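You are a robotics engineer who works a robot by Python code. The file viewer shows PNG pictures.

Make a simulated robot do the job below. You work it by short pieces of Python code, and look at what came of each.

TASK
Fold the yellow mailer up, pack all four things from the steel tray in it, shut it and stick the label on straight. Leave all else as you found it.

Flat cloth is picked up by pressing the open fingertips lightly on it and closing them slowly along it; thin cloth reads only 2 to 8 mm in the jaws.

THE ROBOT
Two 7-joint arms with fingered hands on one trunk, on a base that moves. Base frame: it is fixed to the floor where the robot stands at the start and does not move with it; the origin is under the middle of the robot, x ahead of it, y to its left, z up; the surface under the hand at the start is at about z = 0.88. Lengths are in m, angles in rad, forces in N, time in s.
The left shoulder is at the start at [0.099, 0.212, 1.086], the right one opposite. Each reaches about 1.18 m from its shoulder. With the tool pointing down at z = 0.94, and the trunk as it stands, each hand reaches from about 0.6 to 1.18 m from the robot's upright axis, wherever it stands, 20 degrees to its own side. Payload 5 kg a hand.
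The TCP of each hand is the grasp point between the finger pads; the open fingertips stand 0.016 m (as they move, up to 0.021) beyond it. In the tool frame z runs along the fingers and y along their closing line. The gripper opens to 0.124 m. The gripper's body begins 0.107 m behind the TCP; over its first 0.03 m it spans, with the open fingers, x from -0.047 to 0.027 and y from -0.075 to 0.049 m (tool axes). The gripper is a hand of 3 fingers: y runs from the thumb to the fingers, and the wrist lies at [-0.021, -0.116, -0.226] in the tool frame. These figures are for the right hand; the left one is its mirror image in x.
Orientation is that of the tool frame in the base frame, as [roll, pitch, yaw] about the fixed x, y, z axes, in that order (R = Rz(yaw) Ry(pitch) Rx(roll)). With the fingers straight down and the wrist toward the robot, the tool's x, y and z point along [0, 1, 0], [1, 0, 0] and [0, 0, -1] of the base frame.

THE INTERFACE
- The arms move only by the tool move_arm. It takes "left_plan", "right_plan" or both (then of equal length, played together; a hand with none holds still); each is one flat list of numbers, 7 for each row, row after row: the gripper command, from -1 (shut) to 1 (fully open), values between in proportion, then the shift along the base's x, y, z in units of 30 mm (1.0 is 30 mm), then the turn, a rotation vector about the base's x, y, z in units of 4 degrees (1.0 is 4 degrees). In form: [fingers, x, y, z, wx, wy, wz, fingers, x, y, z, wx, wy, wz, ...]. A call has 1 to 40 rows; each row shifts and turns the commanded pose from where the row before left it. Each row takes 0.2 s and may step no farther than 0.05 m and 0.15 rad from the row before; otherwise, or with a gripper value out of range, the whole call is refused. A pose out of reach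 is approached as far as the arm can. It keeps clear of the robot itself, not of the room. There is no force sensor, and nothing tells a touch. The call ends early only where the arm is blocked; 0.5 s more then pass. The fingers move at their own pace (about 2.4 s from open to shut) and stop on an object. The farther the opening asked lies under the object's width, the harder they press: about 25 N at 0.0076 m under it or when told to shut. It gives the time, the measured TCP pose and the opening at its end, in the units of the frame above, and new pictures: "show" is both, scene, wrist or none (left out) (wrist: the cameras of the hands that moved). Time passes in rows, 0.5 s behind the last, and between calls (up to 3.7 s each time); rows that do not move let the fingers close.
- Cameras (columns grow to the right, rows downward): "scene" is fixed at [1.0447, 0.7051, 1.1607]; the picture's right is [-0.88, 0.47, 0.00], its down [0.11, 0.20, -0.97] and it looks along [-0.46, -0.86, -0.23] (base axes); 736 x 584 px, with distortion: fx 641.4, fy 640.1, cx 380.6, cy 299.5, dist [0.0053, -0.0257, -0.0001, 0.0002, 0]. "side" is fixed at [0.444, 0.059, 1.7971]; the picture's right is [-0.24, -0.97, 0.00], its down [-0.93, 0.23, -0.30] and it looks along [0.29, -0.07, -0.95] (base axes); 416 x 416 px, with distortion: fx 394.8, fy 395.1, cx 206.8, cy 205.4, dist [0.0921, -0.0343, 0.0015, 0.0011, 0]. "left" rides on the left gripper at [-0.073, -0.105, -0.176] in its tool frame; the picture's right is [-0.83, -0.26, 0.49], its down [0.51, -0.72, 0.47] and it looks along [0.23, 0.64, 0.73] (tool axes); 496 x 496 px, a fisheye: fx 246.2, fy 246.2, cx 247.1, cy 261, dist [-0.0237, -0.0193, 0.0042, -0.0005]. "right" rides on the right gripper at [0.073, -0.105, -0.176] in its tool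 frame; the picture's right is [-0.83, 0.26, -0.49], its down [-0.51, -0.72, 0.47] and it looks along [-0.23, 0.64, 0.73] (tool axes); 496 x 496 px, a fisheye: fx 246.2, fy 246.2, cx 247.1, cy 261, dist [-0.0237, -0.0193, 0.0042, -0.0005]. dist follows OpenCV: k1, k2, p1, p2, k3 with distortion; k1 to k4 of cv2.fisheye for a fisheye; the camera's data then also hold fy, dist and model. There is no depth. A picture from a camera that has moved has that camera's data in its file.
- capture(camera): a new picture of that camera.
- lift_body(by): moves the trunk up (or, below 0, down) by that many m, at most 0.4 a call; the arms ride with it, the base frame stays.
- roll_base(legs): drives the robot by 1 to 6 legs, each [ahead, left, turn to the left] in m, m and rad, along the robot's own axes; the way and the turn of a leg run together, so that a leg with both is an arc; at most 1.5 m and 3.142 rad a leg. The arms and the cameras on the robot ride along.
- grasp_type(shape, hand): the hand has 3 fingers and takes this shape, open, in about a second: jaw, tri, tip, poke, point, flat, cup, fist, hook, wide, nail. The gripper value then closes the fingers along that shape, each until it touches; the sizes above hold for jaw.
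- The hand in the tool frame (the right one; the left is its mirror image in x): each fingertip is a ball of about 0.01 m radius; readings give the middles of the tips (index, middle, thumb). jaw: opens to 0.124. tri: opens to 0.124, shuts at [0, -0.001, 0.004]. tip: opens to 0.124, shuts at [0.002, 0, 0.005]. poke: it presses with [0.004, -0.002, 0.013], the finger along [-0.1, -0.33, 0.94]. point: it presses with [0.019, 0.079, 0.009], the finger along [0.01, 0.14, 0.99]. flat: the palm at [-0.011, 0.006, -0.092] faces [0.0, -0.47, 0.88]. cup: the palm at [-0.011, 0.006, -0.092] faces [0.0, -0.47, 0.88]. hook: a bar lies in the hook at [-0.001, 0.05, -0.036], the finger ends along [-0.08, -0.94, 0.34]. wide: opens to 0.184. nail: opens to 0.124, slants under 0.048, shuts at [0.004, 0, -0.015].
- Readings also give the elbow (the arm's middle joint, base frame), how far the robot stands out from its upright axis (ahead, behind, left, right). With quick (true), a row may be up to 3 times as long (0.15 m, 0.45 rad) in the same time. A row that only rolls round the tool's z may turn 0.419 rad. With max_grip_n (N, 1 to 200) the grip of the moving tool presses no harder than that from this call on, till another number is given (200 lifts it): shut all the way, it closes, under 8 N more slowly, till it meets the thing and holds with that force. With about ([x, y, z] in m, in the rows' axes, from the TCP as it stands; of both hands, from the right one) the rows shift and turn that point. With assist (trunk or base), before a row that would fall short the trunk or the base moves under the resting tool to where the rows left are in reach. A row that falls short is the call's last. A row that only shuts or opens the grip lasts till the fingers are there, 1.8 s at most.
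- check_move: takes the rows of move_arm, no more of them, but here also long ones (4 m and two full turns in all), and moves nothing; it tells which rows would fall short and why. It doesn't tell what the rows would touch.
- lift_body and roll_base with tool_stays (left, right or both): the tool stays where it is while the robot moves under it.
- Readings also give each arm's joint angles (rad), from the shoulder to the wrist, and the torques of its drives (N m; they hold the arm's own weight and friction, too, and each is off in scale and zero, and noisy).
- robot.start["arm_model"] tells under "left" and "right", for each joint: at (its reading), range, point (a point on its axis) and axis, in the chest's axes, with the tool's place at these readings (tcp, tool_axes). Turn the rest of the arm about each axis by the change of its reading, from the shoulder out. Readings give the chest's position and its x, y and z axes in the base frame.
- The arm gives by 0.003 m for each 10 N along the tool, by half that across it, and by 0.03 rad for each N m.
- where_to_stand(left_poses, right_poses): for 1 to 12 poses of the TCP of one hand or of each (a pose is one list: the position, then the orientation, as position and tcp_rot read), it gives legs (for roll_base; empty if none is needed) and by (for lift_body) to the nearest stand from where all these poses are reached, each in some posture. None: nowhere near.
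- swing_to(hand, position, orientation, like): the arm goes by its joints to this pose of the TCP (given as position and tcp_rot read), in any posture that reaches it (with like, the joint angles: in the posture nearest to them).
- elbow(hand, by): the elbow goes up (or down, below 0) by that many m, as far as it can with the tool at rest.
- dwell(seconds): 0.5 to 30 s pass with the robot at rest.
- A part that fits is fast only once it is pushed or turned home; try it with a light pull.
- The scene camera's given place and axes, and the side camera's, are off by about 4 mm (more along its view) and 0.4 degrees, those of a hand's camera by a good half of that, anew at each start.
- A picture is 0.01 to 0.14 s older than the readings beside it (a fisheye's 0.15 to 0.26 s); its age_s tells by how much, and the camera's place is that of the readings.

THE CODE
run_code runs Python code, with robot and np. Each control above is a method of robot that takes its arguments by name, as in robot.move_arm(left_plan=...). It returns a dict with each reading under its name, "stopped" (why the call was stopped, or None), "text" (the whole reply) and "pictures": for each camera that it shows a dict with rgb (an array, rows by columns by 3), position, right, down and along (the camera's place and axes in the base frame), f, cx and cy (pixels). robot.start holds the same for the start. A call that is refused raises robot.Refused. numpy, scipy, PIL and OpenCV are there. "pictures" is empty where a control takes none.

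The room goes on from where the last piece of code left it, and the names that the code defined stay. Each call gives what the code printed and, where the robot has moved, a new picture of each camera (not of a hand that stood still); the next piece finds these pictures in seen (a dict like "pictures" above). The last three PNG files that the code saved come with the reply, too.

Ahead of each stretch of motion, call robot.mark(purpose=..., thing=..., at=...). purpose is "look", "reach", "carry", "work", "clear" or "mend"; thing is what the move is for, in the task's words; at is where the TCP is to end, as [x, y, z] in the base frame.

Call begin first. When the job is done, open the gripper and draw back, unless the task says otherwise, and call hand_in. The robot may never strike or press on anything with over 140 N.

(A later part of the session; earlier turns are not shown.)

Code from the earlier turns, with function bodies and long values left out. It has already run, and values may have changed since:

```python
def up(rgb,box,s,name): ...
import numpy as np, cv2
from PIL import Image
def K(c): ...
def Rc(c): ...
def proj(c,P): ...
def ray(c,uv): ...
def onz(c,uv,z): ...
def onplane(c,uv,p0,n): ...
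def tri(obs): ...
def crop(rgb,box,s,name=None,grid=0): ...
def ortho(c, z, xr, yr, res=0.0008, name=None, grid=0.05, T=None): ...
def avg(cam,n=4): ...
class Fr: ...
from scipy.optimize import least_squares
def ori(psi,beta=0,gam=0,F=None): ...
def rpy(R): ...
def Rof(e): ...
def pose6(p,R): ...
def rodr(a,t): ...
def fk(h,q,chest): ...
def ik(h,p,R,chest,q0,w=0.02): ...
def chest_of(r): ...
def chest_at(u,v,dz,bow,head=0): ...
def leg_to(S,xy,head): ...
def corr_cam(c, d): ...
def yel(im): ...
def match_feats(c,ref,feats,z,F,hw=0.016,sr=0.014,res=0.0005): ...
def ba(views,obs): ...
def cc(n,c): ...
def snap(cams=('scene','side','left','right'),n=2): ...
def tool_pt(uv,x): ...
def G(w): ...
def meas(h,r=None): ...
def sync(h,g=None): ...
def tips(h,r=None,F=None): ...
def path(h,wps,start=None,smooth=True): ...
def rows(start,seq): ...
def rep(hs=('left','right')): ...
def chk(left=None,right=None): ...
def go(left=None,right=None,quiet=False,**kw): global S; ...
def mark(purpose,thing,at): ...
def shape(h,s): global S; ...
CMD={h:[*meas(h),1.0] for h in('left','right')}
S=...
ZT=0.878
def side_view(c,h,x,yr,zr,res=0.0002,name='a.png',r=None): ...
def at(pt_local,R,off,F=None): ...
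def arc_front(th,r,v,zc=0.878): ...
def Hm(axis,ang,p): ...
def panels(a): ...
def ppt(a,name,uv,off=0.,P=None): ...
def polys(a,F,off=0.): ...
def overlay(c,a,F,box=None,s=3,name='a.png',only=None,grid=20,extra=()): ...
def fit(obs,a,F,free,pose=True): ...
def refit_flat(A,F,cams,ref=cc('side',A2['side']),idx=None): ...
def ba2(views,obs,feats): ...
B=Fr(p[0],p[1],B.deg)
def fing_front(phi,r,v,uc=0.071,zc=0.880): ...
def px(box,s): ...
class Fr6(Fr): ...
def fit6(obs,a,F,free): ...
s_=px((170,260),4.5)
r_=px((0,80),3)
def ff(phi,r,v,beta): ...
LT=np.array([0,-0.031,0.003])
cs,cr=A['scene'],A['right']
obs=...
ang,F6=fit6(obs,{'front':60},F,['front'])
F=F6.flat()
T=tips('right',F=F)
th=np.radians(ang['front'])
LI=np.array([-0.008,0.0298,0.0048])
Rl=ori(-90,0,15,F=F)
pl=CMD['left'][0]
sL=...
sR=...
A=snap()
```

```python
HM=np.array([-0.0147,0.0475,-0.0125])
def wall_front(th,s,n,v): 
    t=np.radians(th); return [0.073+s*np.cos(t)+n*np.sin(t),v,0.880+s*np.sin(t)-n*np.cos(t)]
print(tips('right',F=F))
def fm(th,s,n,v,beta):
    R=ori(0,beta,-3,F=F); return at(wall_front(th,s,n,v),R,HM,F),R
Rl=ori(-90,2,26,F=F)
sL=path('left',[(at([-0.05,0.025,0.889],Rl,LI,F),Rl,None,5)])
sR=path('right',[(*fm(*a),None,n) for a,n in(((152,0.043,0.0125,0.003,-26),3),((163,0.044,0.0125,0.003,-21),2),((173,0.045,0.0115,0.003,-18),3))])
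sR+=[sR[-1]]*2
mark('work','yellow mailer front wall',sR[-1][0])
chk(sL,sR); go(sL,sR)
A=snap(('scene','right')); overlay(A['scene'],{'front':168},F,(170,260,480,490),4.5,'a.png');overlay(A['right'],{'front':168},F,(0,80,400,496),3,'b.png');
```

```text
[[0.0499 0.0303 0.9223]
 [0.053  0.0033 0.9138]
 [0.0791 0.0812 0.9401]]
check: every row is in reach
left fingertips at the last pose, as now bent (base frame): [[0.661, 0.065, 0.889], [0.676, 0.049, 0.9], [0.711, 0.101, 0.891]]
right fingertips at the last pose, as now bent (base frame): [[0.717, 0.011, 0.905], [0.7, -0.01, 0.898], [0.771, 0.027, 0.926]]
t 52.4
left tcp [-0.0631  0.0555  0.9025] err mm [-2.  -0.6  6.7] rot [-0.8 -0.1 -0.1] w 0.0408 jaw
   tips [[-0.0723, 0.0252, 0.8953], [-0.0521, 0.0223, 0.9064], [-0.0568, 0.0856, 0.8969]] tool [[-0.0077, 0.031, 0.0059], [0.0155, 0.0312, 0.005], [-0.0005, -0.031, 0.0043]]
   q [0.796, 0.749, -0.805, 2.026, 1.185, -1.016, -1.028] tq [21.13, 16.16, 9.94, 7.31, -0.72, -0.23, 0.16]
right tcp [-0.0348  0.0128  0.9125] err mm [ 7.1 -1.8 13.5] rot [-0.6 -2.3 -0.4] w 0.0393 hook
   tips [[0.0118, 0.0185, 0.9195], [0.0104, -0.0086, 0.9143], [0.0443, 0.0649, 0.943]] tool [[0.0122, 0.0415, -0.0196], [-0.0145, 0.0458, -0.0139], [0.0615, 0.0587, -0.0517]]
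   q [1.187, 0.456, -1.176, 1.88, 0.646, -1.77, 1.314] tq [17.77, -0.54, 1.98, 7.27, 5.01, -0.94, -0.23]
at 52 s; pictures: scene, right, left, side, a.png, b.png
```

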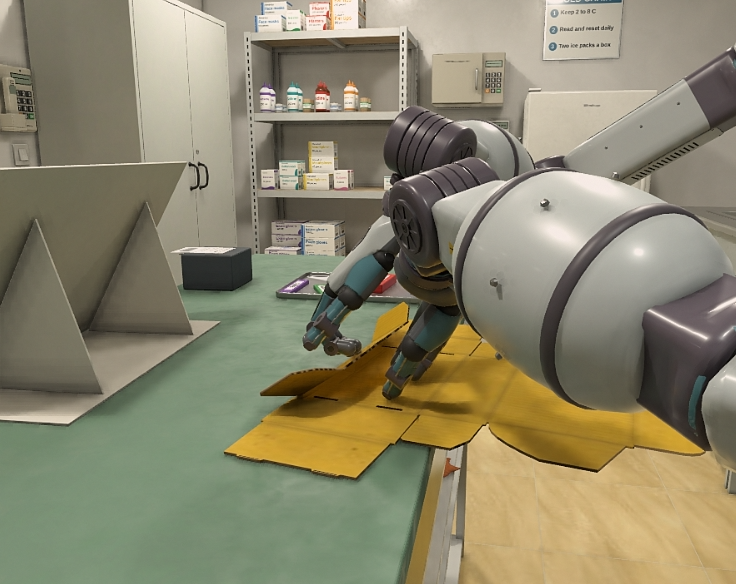

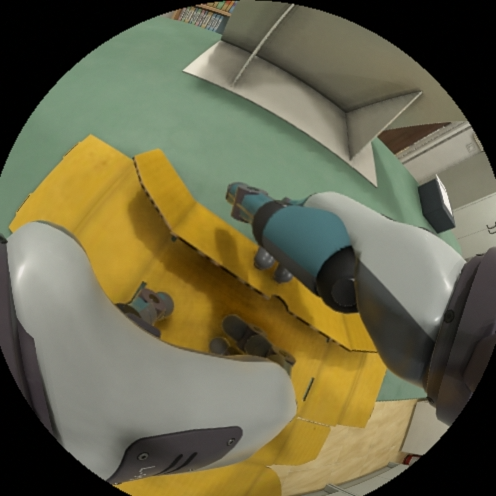

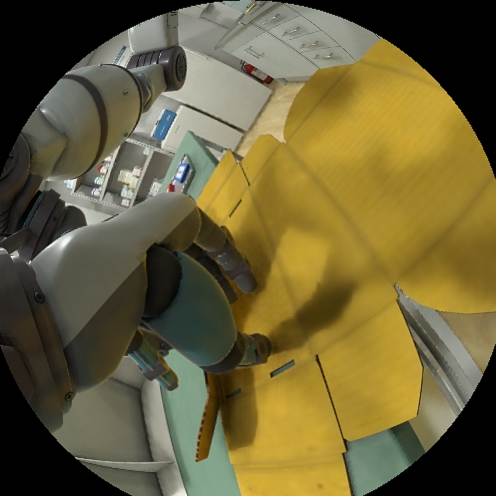

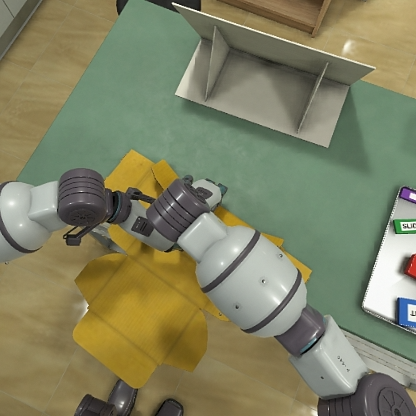

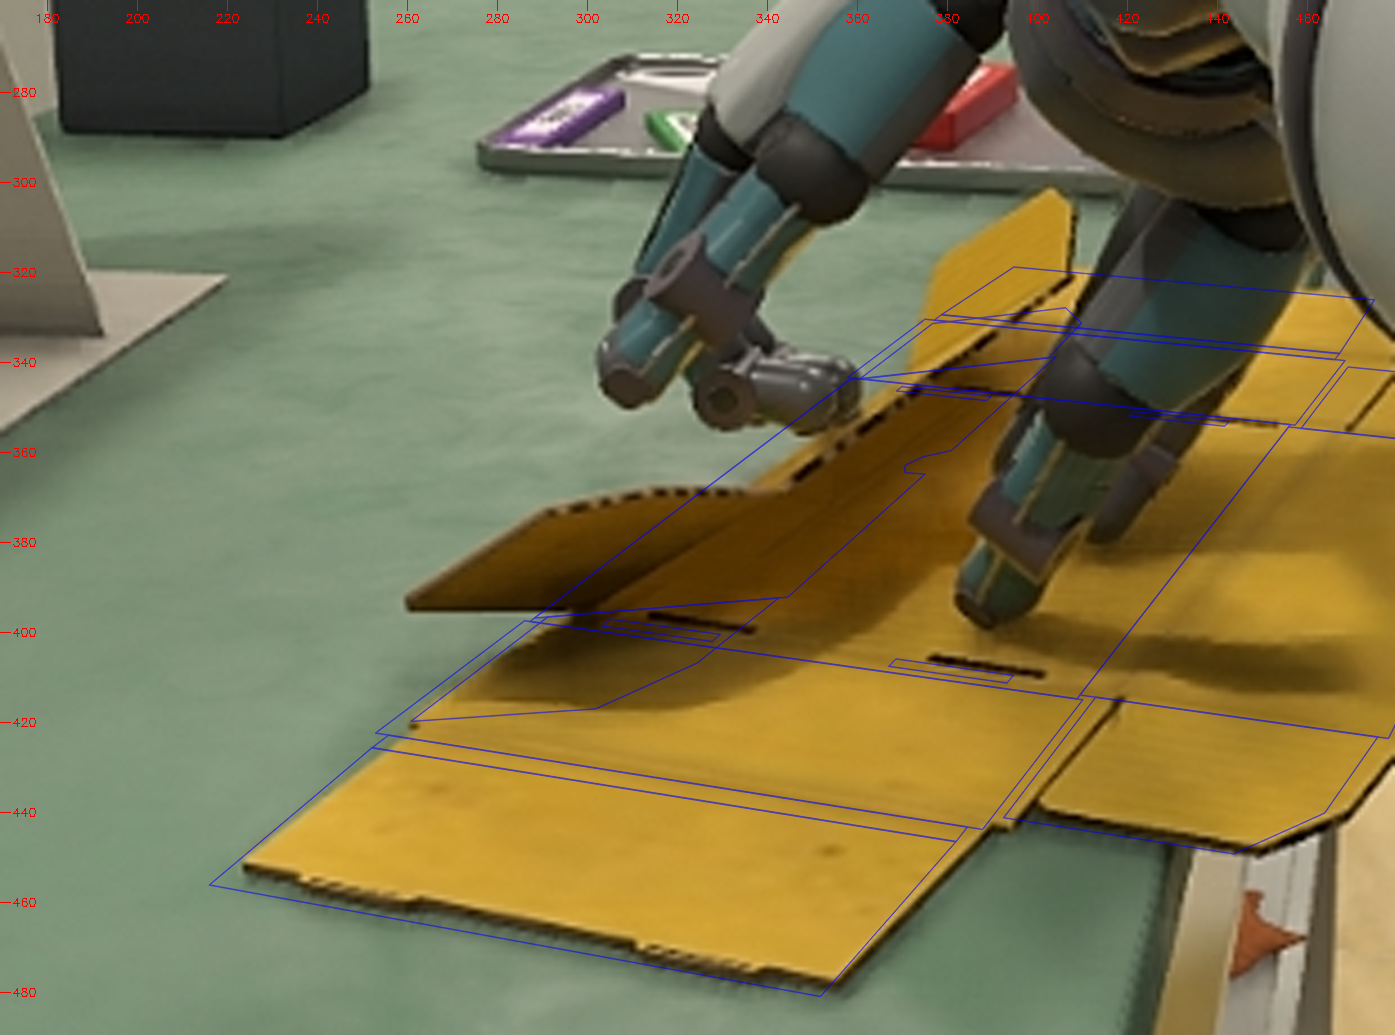

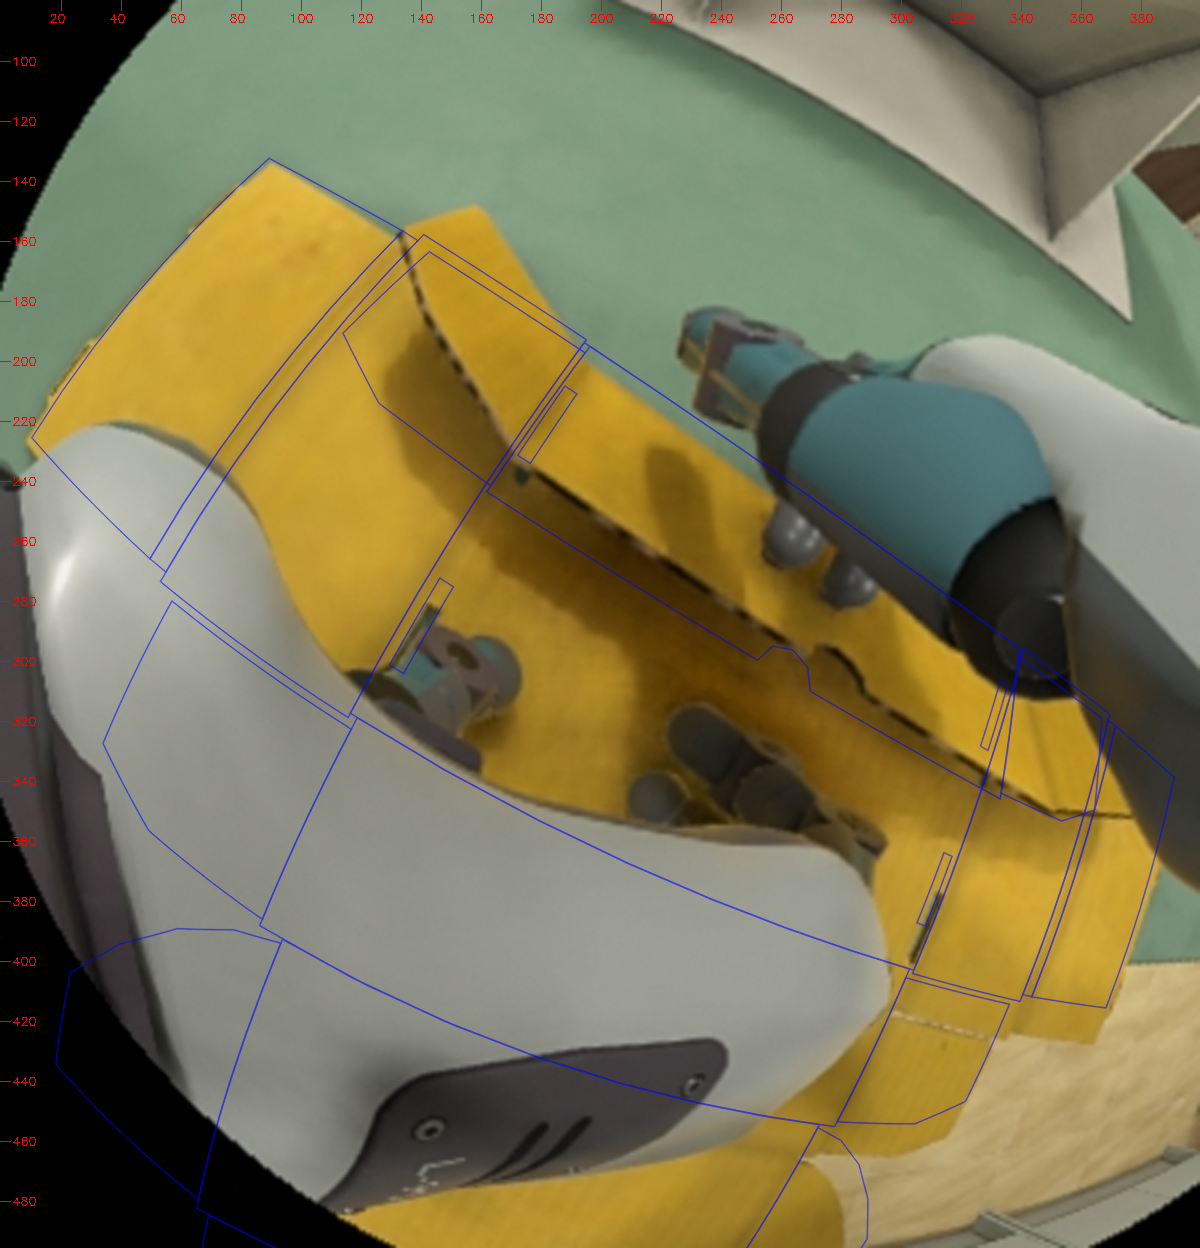

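```python
F=Fr(*B([-0.035,-0.0065,0])[:2],B.deg-10.0)
sR=path('right',[(*fm(*a),None,n) for a,n in(((135,0.045,0.0135,0.006,-20),3),((105,0.047,0.0135,0.004,-20),2),((80,0.05,0.015,-0.005,-20),2),((55,0.052,0.02,-0.03,-20),3))])
sR+=[sR[-1]]
mark('work','yellow mailer front wall',sR[-1][0])
go(None,sR)
A=snap(); overlay(A['scene'],{'front':75},F,(170,260,480,490),4.5,'a.png');overlay(A['right'],{'front':75},F,(0,80,400,496),3,'b.png');
```

```text
t 55.9
right tcp [ 0.0317 -0.034   0.9154] err mm [0.5 0.4 0.5] rot [-0.1  0.   0. ] w 0.0399 hook
   tips [[0.0788, -0.0289, 0.919], [0.076, -0.0565, 0.9117], [0.1135, 0.0168, 0.9407]] tool [[0.0122, 0.0415, -0.0196], [-0.0151, 0.0459, -0.012], [0.0615, 0.0587, -0.0517]]
   q [1.232, 0.483, -1.124, 1.703, 0.757, -1.693, 1.168] tq [44.35, 3.81, 18.09, 8.94, -0.99, -0.38, -0.15]
at 56 s; pictures: scene, right, side, a.png, b.png
```

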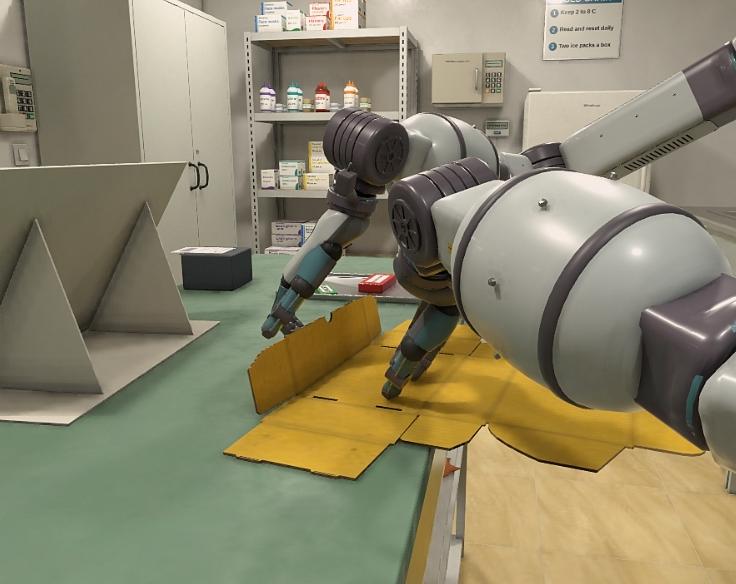

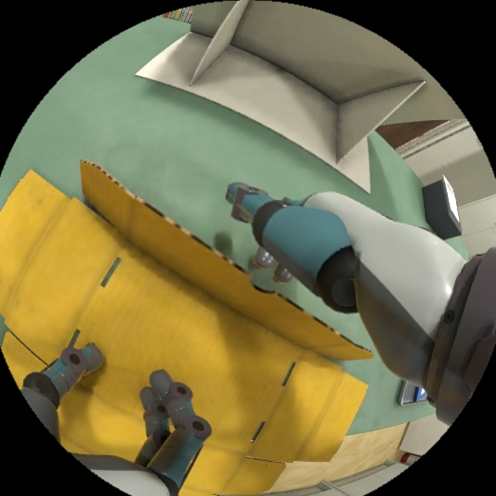

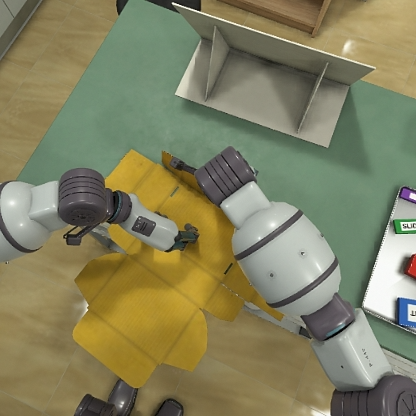

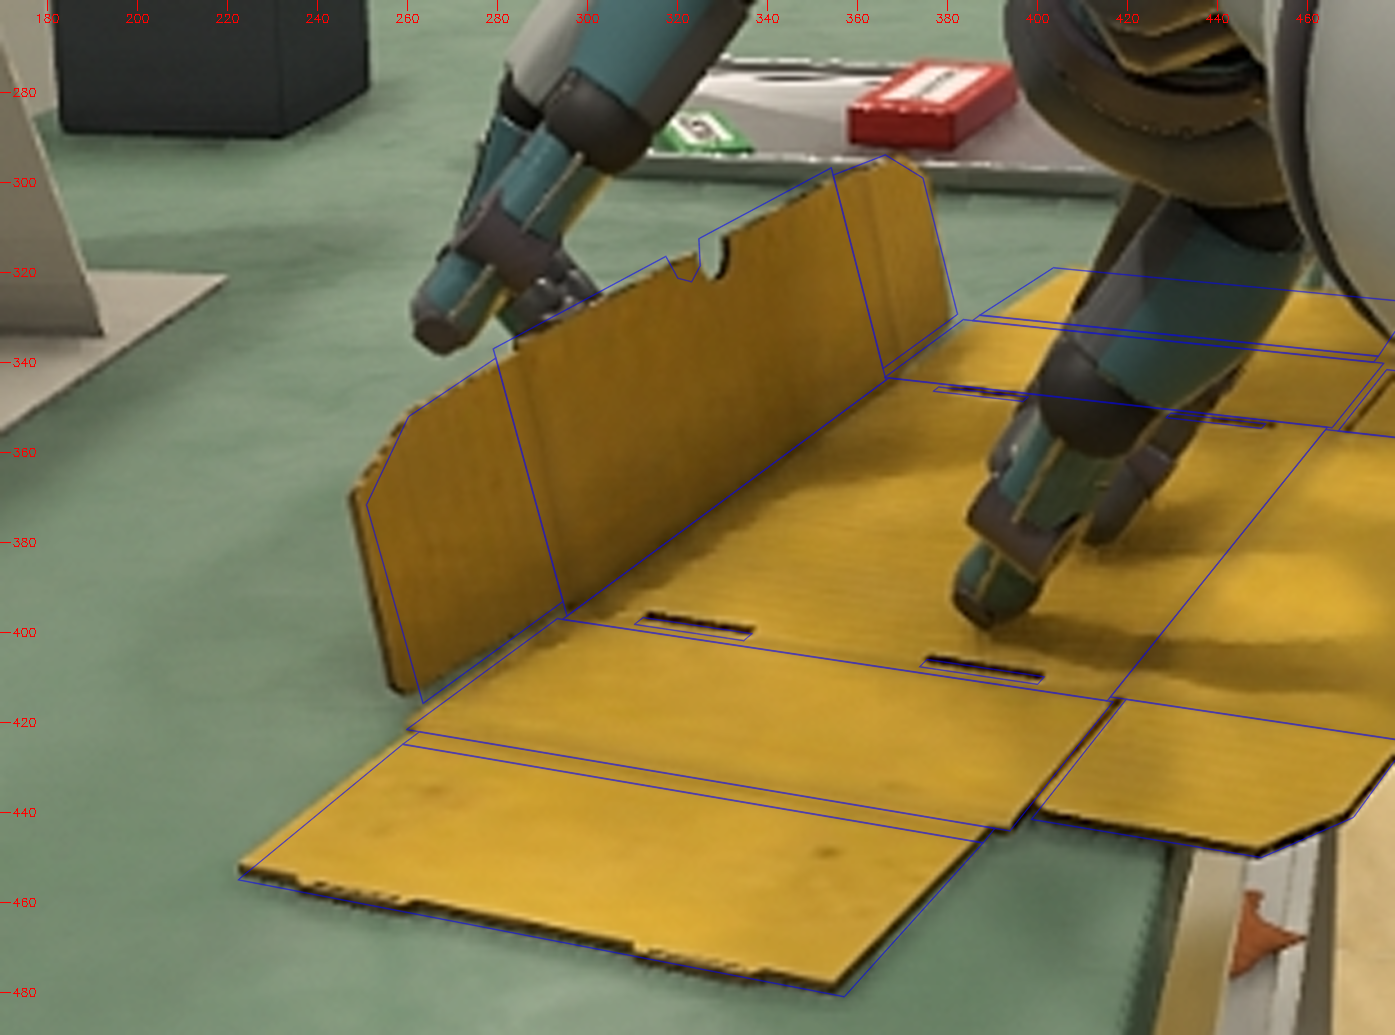

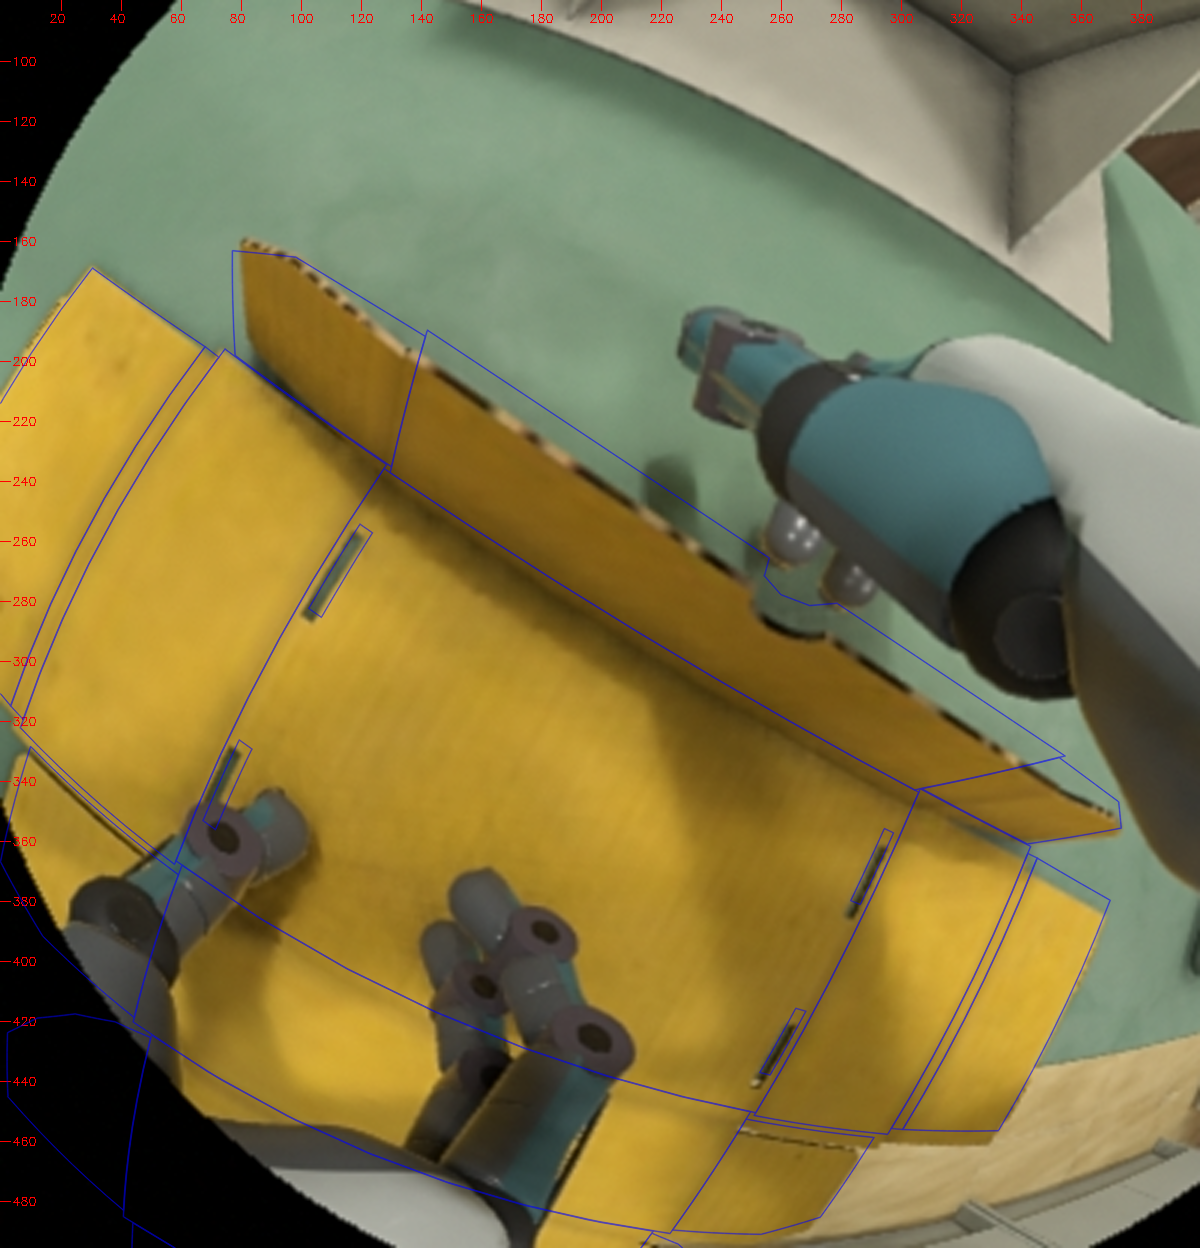

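```python
cs,cr=A['scene'],A['right']
obs=[(cs,'base',(0.0395,0.1075),s_(700,623)),(cs,'base',(-0.0395,0.1075),s_(985,667)),(cs,'iL',(0.0685,0.267),s_(240,867)),(cs,'iL',(-0.0695,0.267),s_(835,985)),(cs,'feL',(0.128,0.181),s_(353,492)),(cs,'feL',(0.078,0.181),s_(396,691)),(cs,'front',(0.147,0.111),s_(515,340)),(cs,'front',(0.147,-0.011),s_(726,238)),
(cr,'base',(0.0395,-0.1075),r_(867,882)),(cr,'base',(-0.0395,-0.1075),r_(776,1056)),(cr,'base',(0.0395,0.1075),r_(334,577)),(cr,'iR',(0.0685,-0.267),r_(1103,916)),(cr,'iR',(-0.0695,-0.267),r_(990,1146)),(cr,'iL',(0.0685,0.267),r_(91,267)),(cr,'feL',(0.128,0.181),r_(242,241)),(cr,'front',(0.147,0.111),r_(409,350)),(cr,'feR',(0.128,-0.181),r_(1117,817)),(cr,'feR',(0.078,-0.181),r_(1030,843))]
ang,F=fit(obs,{'front':80},F,['front','feL','feR'])
print(tips('left',F=F),tips('right',F=F))
for n,uv in(('front',(0.147,-0.111)),('feR',(0.142,-0.155)),('feR',(0.128,-0.181))): print(ppt(ang,n,uv))
ch=chest_of(S)
for o in((-95,0,-22),(-105,0,-22)):
    q,e,a,m,pts=ik('left',F([0.015,0.045,0.9]),ori(*o,F=F),ch,S['left_joint angles']); print(o,q,e,a,m,F.inv(pts[3]),F.inv(pts[5]))
PI=np.array([0.0195,0.0817,-0.0019])
for p,o in(([0.1,-0.165,0.925],(70,-20,0)),([0.04,-0.07,0.925],(75,-20,0)),([-0.135,0.03,0.86],(35,70,0)),([-0.135,0.0,0.86],(50,70,0)),([-0.135,0.03,0.86],(20,70,0)),([-0.09,0.03,0.94],(30,30,0))):
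    R=ori(*o,F=F); q,e,a,m,pts=ik('right',at(p,R,PI,F),R,ch,S['right_joint angles']); print(p,o,q,round(e,4),round(a,1),round(m,2),F.inv(pts[3]),F.inv(pts[5]))
```

```text
res [ 0.1  1.3  0.6  1.5 -0.6  2.1  0.4  3.1  0.5  2.4  0.8  2.4  0.7  1.2  0.3 -0.4 -0.2 -0.6 -0.8 -0.8  1.2 -0.3  0.5 -0.2 -0.6 -0.9  1.2 -0.   1.6  0.9  1.9
  0.6  0.8  2.7 -0.9 -3. ]
{'front': np.float64(78.8), 'feL': np.float64(-7.1), 'feR': np.float64(-9.9)} pose in B [-0.0388 -0.0056  0.    ] -11.03
[[-0.0399  0.0251  0.8938]
 [-0.0185  0.0242  0.905 ]
 [-0.0351  0.0855  0.8957]] [[ 0.1199 -0.0003  0.919 ]
 [ 0.1225 -0.028   0.9117]
 [ 0.1452  0.0511  0.9407]]
[ 0.0882 -0.111   0.9511]
[ 0.0946 -0.1543  0.9447]
[ 0.0963 -0.18    0.9301]
(-95, 0, -22) [ 1.1974  0.4034 -0.9945  1.2952  1.672  -1.674  -0.972 ] 1.7582264800806386e-05 0.005343221147796158 0.3331233652355965 [-0.2755  0.3316  1.0865] [0.1289 0.1512 1.1011]
(-105, 0, -22) [ 1.2961  0.3886 -1.1534  1.2345  1.7682 -1.6995 -1.1204] 2.3534673601516137e-05 0.007442454715807876 0.30761470910514843 [-0.2506  0.3274  1.1186] [0.1456 0.1298 1.1011]
[0.1, -0.165, 0.925] (70, -20, 0) [ 1.1587  0.8983 -0.9419  1.7705  1.2736 -1.4246 -0.3012] 0.0 0.0 0.58 [-0.1915 -0.611   1.1556] [ 0.101  -0.2814  1.2027]
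[0.04, -0.07, 0.925] (75, -20, 0) [ 1.1943  0.7924 -1.0274  1.874   1.2182 -1.4513 -0.177 ] 0.0 0.0 0.56 [-0.1653 -0.5676  1.1409] [ 0.0511 -0.1859  1.2027]
[-0.135, 0.03, 0.86] (35, 70, 0) [ 1.0391  0.5591 -2.1511  1.7777 -1.4327 -1.6113  2.1822] 0.0 0.0 0.4 [-0.201  -0.4824  1.025 ] [-0.3391 -0.1626  0.751 ]
[-0.135, 0.0, 0.86] (50, 70, 0) [ 1.0697  0.7115 -2.1239  1.7628 -1.6655 -1.3643  2.4304] 0.0 0.0 0.44 [-0.2062 -0.5458  1.0616] [-0.2823 -0.2389  0.751 ]
[-0.135, 0.03, 0.86] (20, 70, 0) [ 0.8303  0.5113 -1.9183  1.7591 -1.4311 -1.6946  1.9902] 0.0 0.0 0.31 [-0.2633 -0.4713  0.9675] [-0.382  -0.1033  0.751 ]
[-0.09, 0.03, 0.94] (30, 30, 0) [ 0.8505  0.7992 -1.4888  2.3885 -0.4901 -1.2673  1.3822] 0.0001 0.0 0.12 [-0.2605 -0.5865  1.0425] [-0.3145 -0.1467  1.0349]
at 56 s; pictures: none, as the robot has not moved
```

```python
ZM=0.881
lib7=r'''
SHP={'point':[[0.0195,0.0817,-0.0019],[-0.0141,-0.0091,-0.0655],[0.0237,0.0397,-0.0342]],
     'hook':[[0.0122,0.0415,-0.0196],[-0.0147,0.047,-0.0125],[0.0615,0.0587,-0.0517]]}
def jaw_tips(w): return [[0.009,w/2+0.0098,0.0045],[-0.016,w/2+0.0105,0.005],[0,-w/2-0.0105,0.003]]
_fc={}
def finger(mcp,tip,L,k=0.75):
    key=tuple(np.round(np.r_[mcp,tip],3))
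    if key in _fc: return _fc[key]
    def pts(x):
        a=[x[0],x[0]-x[1],x[0]-x[1]*(1+k)]; P=[np.array(mcp[1:])]
        for l,t in zip(L,a): P.append(P[-1]+l*np.array([np.sin(t),np.cos(t)]))
        return np.array(P)
    x=least_squares(lambda x:pts(x)[-1]-tip[1:],[0.5,0.6],bounds=([-1.5,0],[2,2.2])).x; P=pts(x)
    _fc[key]=np.c_[np.linspace(mcp[0],tip[0],4),P]; return _fc[key]
def hand_caps(tp,shape='jaw'):
    tp=np.array(tp); C=[]
    for nm,m,t,L in(('idx',(0.010,0.041,-0.095),tp[0],(0.056,0.031,0.022)),('mid',(-0.016,0.041,-0.099),tp[1],(0.060,0.034,0.021))):
        P=finger(m,t,L); C+=[(nm+'1',P[0],P[1],0.012),(nm+'2',P[1],P[2],0.011),(nm+'3',P[2],t,0.010)]
    c=np.array([0.003,-0.03,-0.118]); t=tp[2]
    if shape in('hook','point','flat'):
        mp=c+(t-c)*0.48+[0.012 if shape=='hook' else 0.006,-0.004,0.002]; ip=c+(t-c)*0.8+[0.004,-0.002,0.001]
    else:
        mp=np.array([0.002,-0.03+(t[1]+0.03)*0.45-0.008,-0.061]); ip=np.array([0.001,t[1]-0.004-(t[1]+0.07)*0.22,t[2]-0.025])
    C+=[('th1',c,mp,0.018),('th2',mp,ip,0.0125),('th3',ip,t,0.011)]
    C+=[('palm',(0.010,0.036,-0.099),(0.003,-0.06,-0.142),0.017),('palm',(-0.018,0.036,-0.101),(-0.032,-0.06,-0.142),0.017),('palm',(-0.015,-0.04,-0.135),(-0.018,-0.07,-0.15),0.028),
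        ('flange',(-0.021,-0.078,-0.175),(-0.021,-0.1,-0.205),0.038),('cam',(0.073,-0.107,-0.182),(0.073,-0.107,-0.182),0.021),('cam',(0.073,-0.11,-0.19),(0.01,-0.10,-0.2),0.01)]
    return C
def spheres(h,p,R,tp,shape='jaw',q=None,chest=None,right_tips=True):
    out=[];nm=[]; m=np.array([1,1,1.]) if h=='right' else np.array([-1,1,1.])
    def add(n,a,b,r):
        k=max(1,int(np.linalg.norm(b-a)/(0.5*r)))+1
        for s in np.linspace(0,1,k): out.append(np.r_[a+(b-a)*s,r]); nm.append(n)
    for n,a,b,r in hand_caps(tp,shape): add(n,p+R@(m*np.array(a)),p+R@(m*np.array(b)),r)
    w=p+R@(m*np.array([-0.021,-0.116,-0.226])); add('wrist',w,w,0.058)
    if q is not None:
        pts=fk(h,q,chest)[2]; e=pts[3]; d=(e-w)/np.linalg.norm(e-w)
        add('fore',w+d*0.135,w+d*0.2,0.079); add('fore',w,e,0.042); add('elbow',e,e,0.06); add('upper',e,pts[1],0.055)
    return np.array(out),np.array(nm)
def pdist(X,poly):
    n=np.cross(poly[1]-poly[0],poly[-1]-poly[0]); n/=np.linalg.norm(n); e1=(poly[1]-poly[0])/np.linalg.norm(poly[1]-poly[0]); e2=np.cross(n,e1)
    Q=np.c_[(poly-poly[0])@e1,(poly-poly[0])@e2]; Y=np.c_[(X-poly[0])@e1,(X-poly[0])@e2]; z=(X-poly[0])@n
    d=np.full(len(X),9.); ins=np.zeros(len(X),bool)
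    for i in range(len(Q)):
        a,b=Q[i],Q[(i+1)%len(Q)]; t=np.clip((Y-a)@(b-a)/((b-a)@(b-a)+1e-12),0,1); d=np.minimum(d,np.linalg.norm(Y-a-t[:,None]*(b-a),axis=1))
        ins^=((a[1]>Y[:,1])!=(b[1]>Y[:,1]))&(Y[:,0]<(b[0]-a[0])*(Y[:,1]-a[1])/(b[1]-a[1]+1e-15)+a[0])
    return np.hypot(np.where(ins,0,d),z)
def clear(sp,a,F,thr=0.012,skip=(),table=True):
    X,nm=sp; res={}
    for k,poly in polys(a,F).items():
        if k.startswith('slot') or k in skip: continue
        d=pdist(X[:,:3],poly)-X[:,3]-0.0013
        for n in set(nm[d<thr]): res[n+'/'+k]=int(round(1000*d[nm==n].min()))
    if table:
        Y=B.inv(X[:,:3]); d=np.hypot(np.maximum(0,-0.113-Y[:,0]),np.maximum(0,Y[:,2]-ZT))-X[:,3]
        for n in set(nm[d<thr*0.6]): res[n+'/table']=int(round(1000*d[nm==n].min()))
    return dict(sorted(res.items(),key=lambda t:t[1]))
def between(s1,s2):
    d=np.linalg.norm(s1[0][:,None,:3]-s2[0][None,:,:3],axis=2)-s1[0][:,None,3]-s2[0][None,:,3]; i,j=np.unravel_index(d.argmin(),d.shape); return str(s1[1][i]),str(s2[1][j]),int(1000*d.min())
def now_sp(h):
    p,R=meas(h); tp=np.array(S[h+'_fingertips'])*([1,1,1] if h=='right' else [-1,1,1]); return spheres(h,p,R,tp,S[h+'_shape'],S[h+'_joint angles'],chest_of(S))
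def plan_sp(h,p,R,tp,shape='jaw',q0=None):
    q,e,a,m,pts=ik(h,p,R,chest_of(S),S[h+'_joint angles'] if q0 is None else q0)
    if e>0.002 or a>1 or m<0.05: print('  IK trouble',h,round(e,3),round(a,1),round(m,2),q.round(2))
    return spheres(h,p,R,tp,shape,q,chest_of(S)),q
def draw_sp(c,sps,name):
    im=cv2.resize(c['rgb'],None,fx=2,fy=2,interpolation=cv2.INTER_CUBIC)
    for X,nm in sps:
        for x in X:
            uv=proj(c,x[:3]); r=c['f']*x[3]/np.linalg.norm(x[:3]-c['position'])
            if np.abs(uv).max()<1500: cv2.circle(im,(int(uv[0]*2),int(uv[1]*2)),int(2*r),(255,0,0),1)
    Image.fromarray(im).save(name)
'''
open('lib7.py','w').write(lib7); exec(lib7)
draw_sp(A['scene'],[now_sp('right'),now_sp('left')],'a.png'); draw_sp(A['side'],[now_sp('right'),now_sp('left')],'b.png')
ang={'front':80,'feL':-7,'feR':-9}
for tcp,o,w in(([0.012,0.045,0.899],(-95,0,-20),0.085),([0.005,0.045,0.899],(-90,0,-25),0.085)):
    sp,q=plan_sp('left',F(tcp),ori(*o,F=F),jaw_tips(w))
    for b in(0,90,120,130,140): print(o,b,clear(sp,{**ang,'back':b},F,skip=('base',),table=False))
```

```text
(-95, 0, -20) 0 {'th3/sL': 9}
(-95, 0, -20) 90 {'fore/dL': -9, 'th3/sL': 9}
(-95, 0, -20) 120 {'fore/dL': -10, 'th3/sL': 9}
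(-95, 0, -20) 130 {'flange/tuck': -13, 'palm/lid': -12, 'palm/dL': -11, 'th1/lid': -6, 'flange/lid': -5, 'idx1/lid': -4, 'palm/tuck': -4, 'flange/dL': 1, 'wrist/tuck': 2, 'th3/sL': 9}
(-95, 0, -20) 140 {'palm/lid': -18, 'th1/lid': -18, 'palm/tuck': -17, 'palm/dL': -14, 'idx1/lid': -12, 'mid1/lid': -10, 'flange/tuck': -10, 'idx2/lid': -6, 'th1/dL': -3, 'th2/lid': -2, 'flange/lid': -2, 'th2/dL': 3, 'flange/dL': 3, 'th3/sL': 9, 'idx2/back': 10, 'idx3/lid': 11}
(-90, 0, -25) 0 {'th3/sL': 9}
(-90, 0, -25) 90 {'fore/dL': -5, 'th3/sL': 9}
(-90, 0, -25) 120 {'fore/dL': -11, 'th3/sL': 9}
(-90, 0, -25) 130 {'palm/lid': -9, 'palm/dL': -9, 'flange/tuck': -5, 'th1/lid': -4, 'flange/lid': -2, 'idx1/lid': 1, 'palm/tuck': 1, 'flange/dL': 1, 'wrist/tuck': 9, 'th3/sL': 9, 'th1/dL': 11}
(-90, 0, -25) 140 {'palm/lid': -23, 'palm/dL': -20, 'th1/lid': -18, 'palm/tuck': -16, 'idx1/lid': -13, 'flange/tuck': -9, 'th1/dL': -6, 'flange/lid': -5, 'th2/lid': -4, 'mid1/lid': -4, 'idx2/lid': -3, 'flange/dL': -2, 'th2/dL': 0, 'th3/sL': 9, 'idx2/back': 10, 'idx3/lid': 11, 'idx3/back': 12}
at 56 s; pictures: a.png, b.png
```

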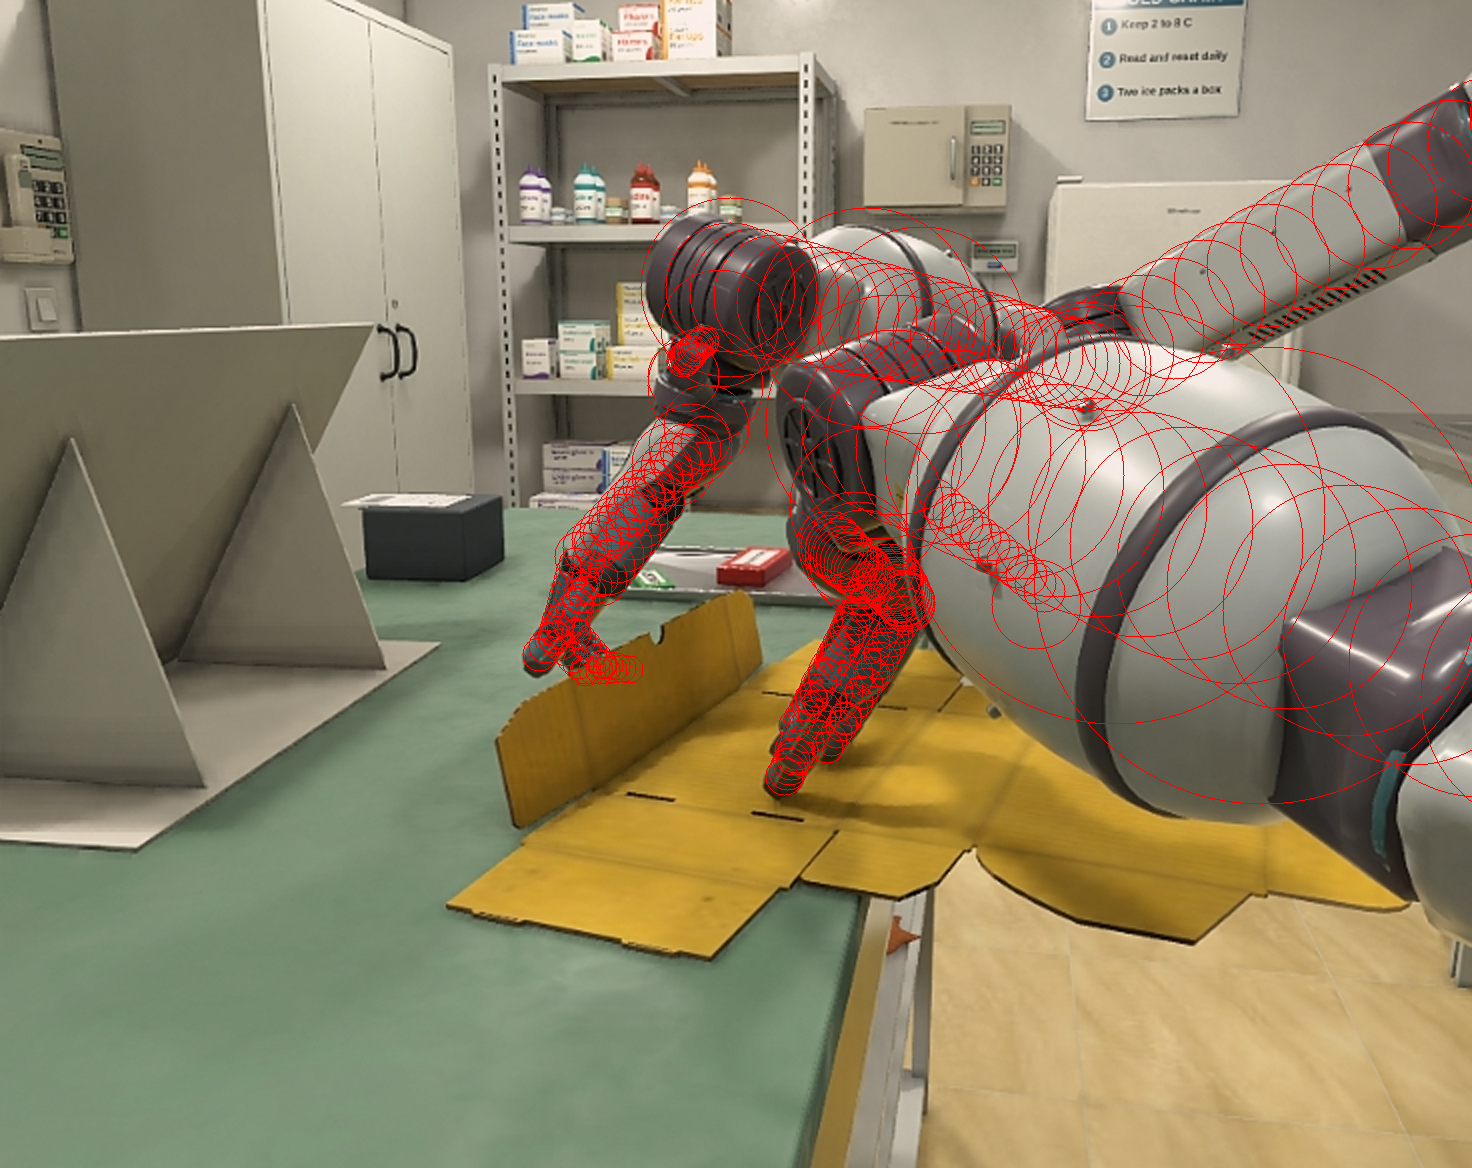

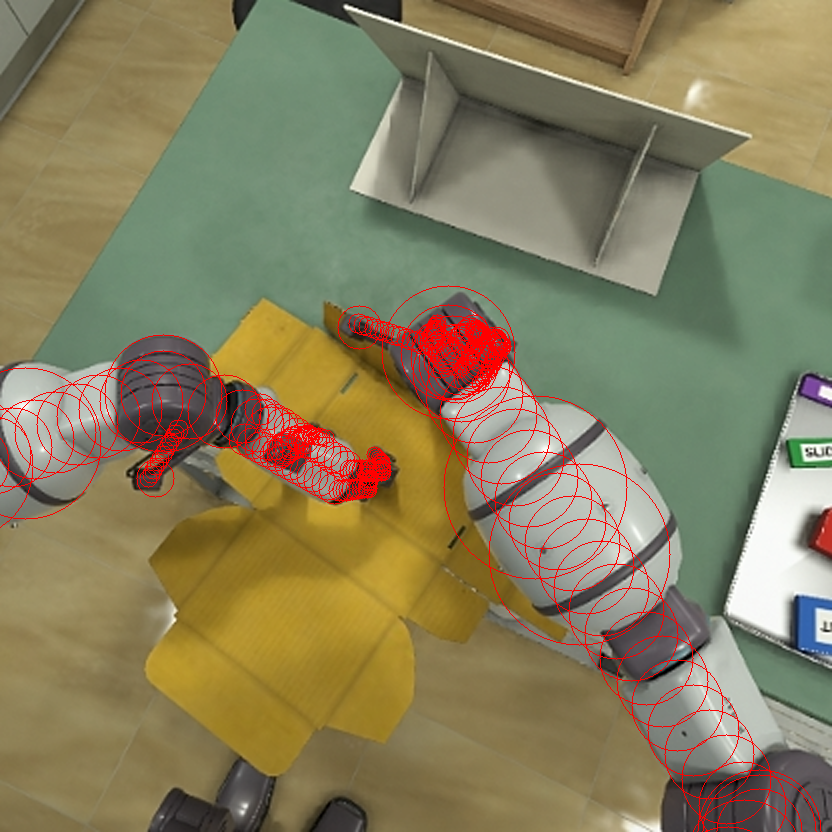

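```python
src=open('lib7.py').read().replace("e=pts[3]; d=(e-w)/np.linalg.norm(e-w)","e=pts[3]; d=(pts[4]-w)/np.linalg.norm(pts[4]-w)").replace("add('fore',w+d*0.135,w+d*0.2,0.079); add('fore',w,e,0.042)","add('fore',w+d*0.165,w+d*0.23,0.08); add('fore',w,w+d*0.33,0.045); add('fore',w+d*0.33,e,0.05)")
open('lib7.py','w').write(src); exec(src)
Rh=ori(0,-20,-3,F=F)
sR=path('right',[(at([0.122,-0.09,0.962],Rh,HM,F),Rh,None,3),(at([0.088,-0.145,0.968],Rh,HM,F),Rh,None,3),(at([0.085,-0.147,0.9625],Rh,HM,F),Rh,None,2)])
spR,_=plan_sp('right',sR[-1][0],Rh,SHP['hook'],'hook'); print(clear(spR,ang,F))
wL=0.085; LM=np.array(jaw_tips(wL)[1])*[-1,1,1]; LT=np.array(jaw_tips(wL)[2])
for b in(-4,-2,0,2,4):
    Rl=ori(-92,b,-28,F=F); print(b,F.R.T@Rl@(LT-LM))
Rl=ori(-92,2,-28,F=F); pl=at([0.020,0.024,0.8945],Rl,LM,F)
spL,q=plan_sp('left',pl,Rl,jaw_tips(wL)); print(between(spL,spR),q)
for b in(0,90,120,130,138): print(b,clear(spL,{**ang,'back':b},F,skip=('base','sL'),table=False))
```

```text
{'mid3/feR': 4, 'idx3/front': 7, 'idx3/feR': 8, 'mid2/feR': 9, 'idx2/front': 11, 'idx2/feR': 11}
-4 [-0.0095  0.1055  0.0166]
-2 [-0.0095  0.106   0.013 ]
0 [-0.0095  0.1064  0.0093]
2 [-0.0095  0.1067  0.0056]
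4 [-0.0095  0.1068  0.0019]
('mid1', 'th3', 86) [ 1.2346  0.4448 -1.0467  1.2234  1.8019 -1.6911 -0.9665]
0 {}
90 {}
120 {}
130 {'palm/lid': -1, 'palm/dL': 1, 'th1/dL': 4, 'th1/lid': 5, 'idx1/lid': 5}
138 {'palm/dL': -20, 'th1/dL': -19, 'idx1/lid': -13, 'palm/lid': -12, 'th1/lid': -12, 'palm/tuck': -5, 'idx2/lid': -1, 'mid1/lid': 5, 'th2/dL': 5, 'idx3/lid': 11}
at 56 s; pictures: none, as the robot has not moved
```

```python
sR=path('right',[(at([0.122,-0.09,0.962],Rh,HM,F),Rh,None,3),(at([0.088,-0.145,0.967],Rh,HM,F),Rh,None,3),(at([0.085,-0.147,0.9595],Rh,HM,F),Rh,None,2)])
mark('reach','yellow mailer front ear',sR[-1][0]); go(None,sR)
Rl=ori(-92,4,-28,F=F)
pl0=CMD['left'][0]
sL=path('left',[(pl0+[0,0,0.018],None,G(0.05),2),(F([-0.012,0.07,0.922]),ori(-91,2,0,F=F),G(0.075),4),(at([0.018,0.024,0.907],Rl,LM,F),Rl,G(wL),4),(at([0.020,0.024,0.8875],Rl,LM,F),Rl,None,4)])
mark('work','yellow mailer base',sL[-1][0]); chk(sL); go(sL,None)
print(tips('left',F=F)); print(F.inv(S['left_elbow']))
for b in(60,90,110,130): print(b,clear(now_sp('left'),{**ang,'back':b},F,skip=('base','sL'),table=False))
A=snap(); overlay(A['right'],ang,F,(0,80,400,496),3,'b.png'); overlay(A['side'],ang,F,(60,120,320,400),4,'a.png');
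```

```text
t 58.6
right tcp [-0.0298 -0.143   0.9629] err mm [-0.7 -0.  -0.4] rot [-0.2  0.  -0. ] w 0.0399 hook
   tips [[0.0174, -0.1388, 0.9665], [0.014, -0.1663, 0.9592], [0.0529, -0.0938, 0.9881]] tool [[0.0122, 0.0415, -0.0196], [-0.0151, 0.0459, -0.012], [0.0615, 0.0587, -0.0517]]
   q [1.189, 0.735, -1.03, 1.972, 0.855, -1.749, 1.176] tq [38.22, 8.79, 18.78, 8.31, -0.79, -0.39, 0.0]
check: every row is in reach
left fingertips at the last pose, as now bent (base frame): [[0.703, 0.052, 0.897], [0.715, 0.034, 0.886], [0.755, 0.083, 0.89]]
t 61.9
left tcp [-0.0137  0.0707  0.902 ] err mm [0.3 1.6 6.3] rot [ 0.1 -0.3 -0.3] w 0.0856 jaw
   tips [[-0.0354, 0.022, 0.9055], [-0.0145, 0.0174, 0.8949], [-0.005, 0.1227, 0.8958]] tool [[-0.0088, 0.0525, 0.0046], [0.0151, 0.0515, 0.004], [-0.0018, -0.0529, 0.004]]
   q [1.182, 0.415, -0.935, 1.208, 1.742, -1.745, -0.984] tq [31.72, 8.42, 9.36, 5.98, -1.17, 0.91, -0.12]
[[-0.002   0.0278  0.9055]
 [ 0.0195  0.0272  0.8949]
 [ 0.0087  0.1324  0.8958]]
[-0.2834  0.3372  1.082 ]
60 {}
90 {}
110 {}
130 {'palm/lid': -1, 'palm/dL': 2, 'idx1/lid': 5, 'th1/dL': 6, 'th1/lid': 9}
at 62 s; pictures: scene, right, left, side, b.png, a.png
```

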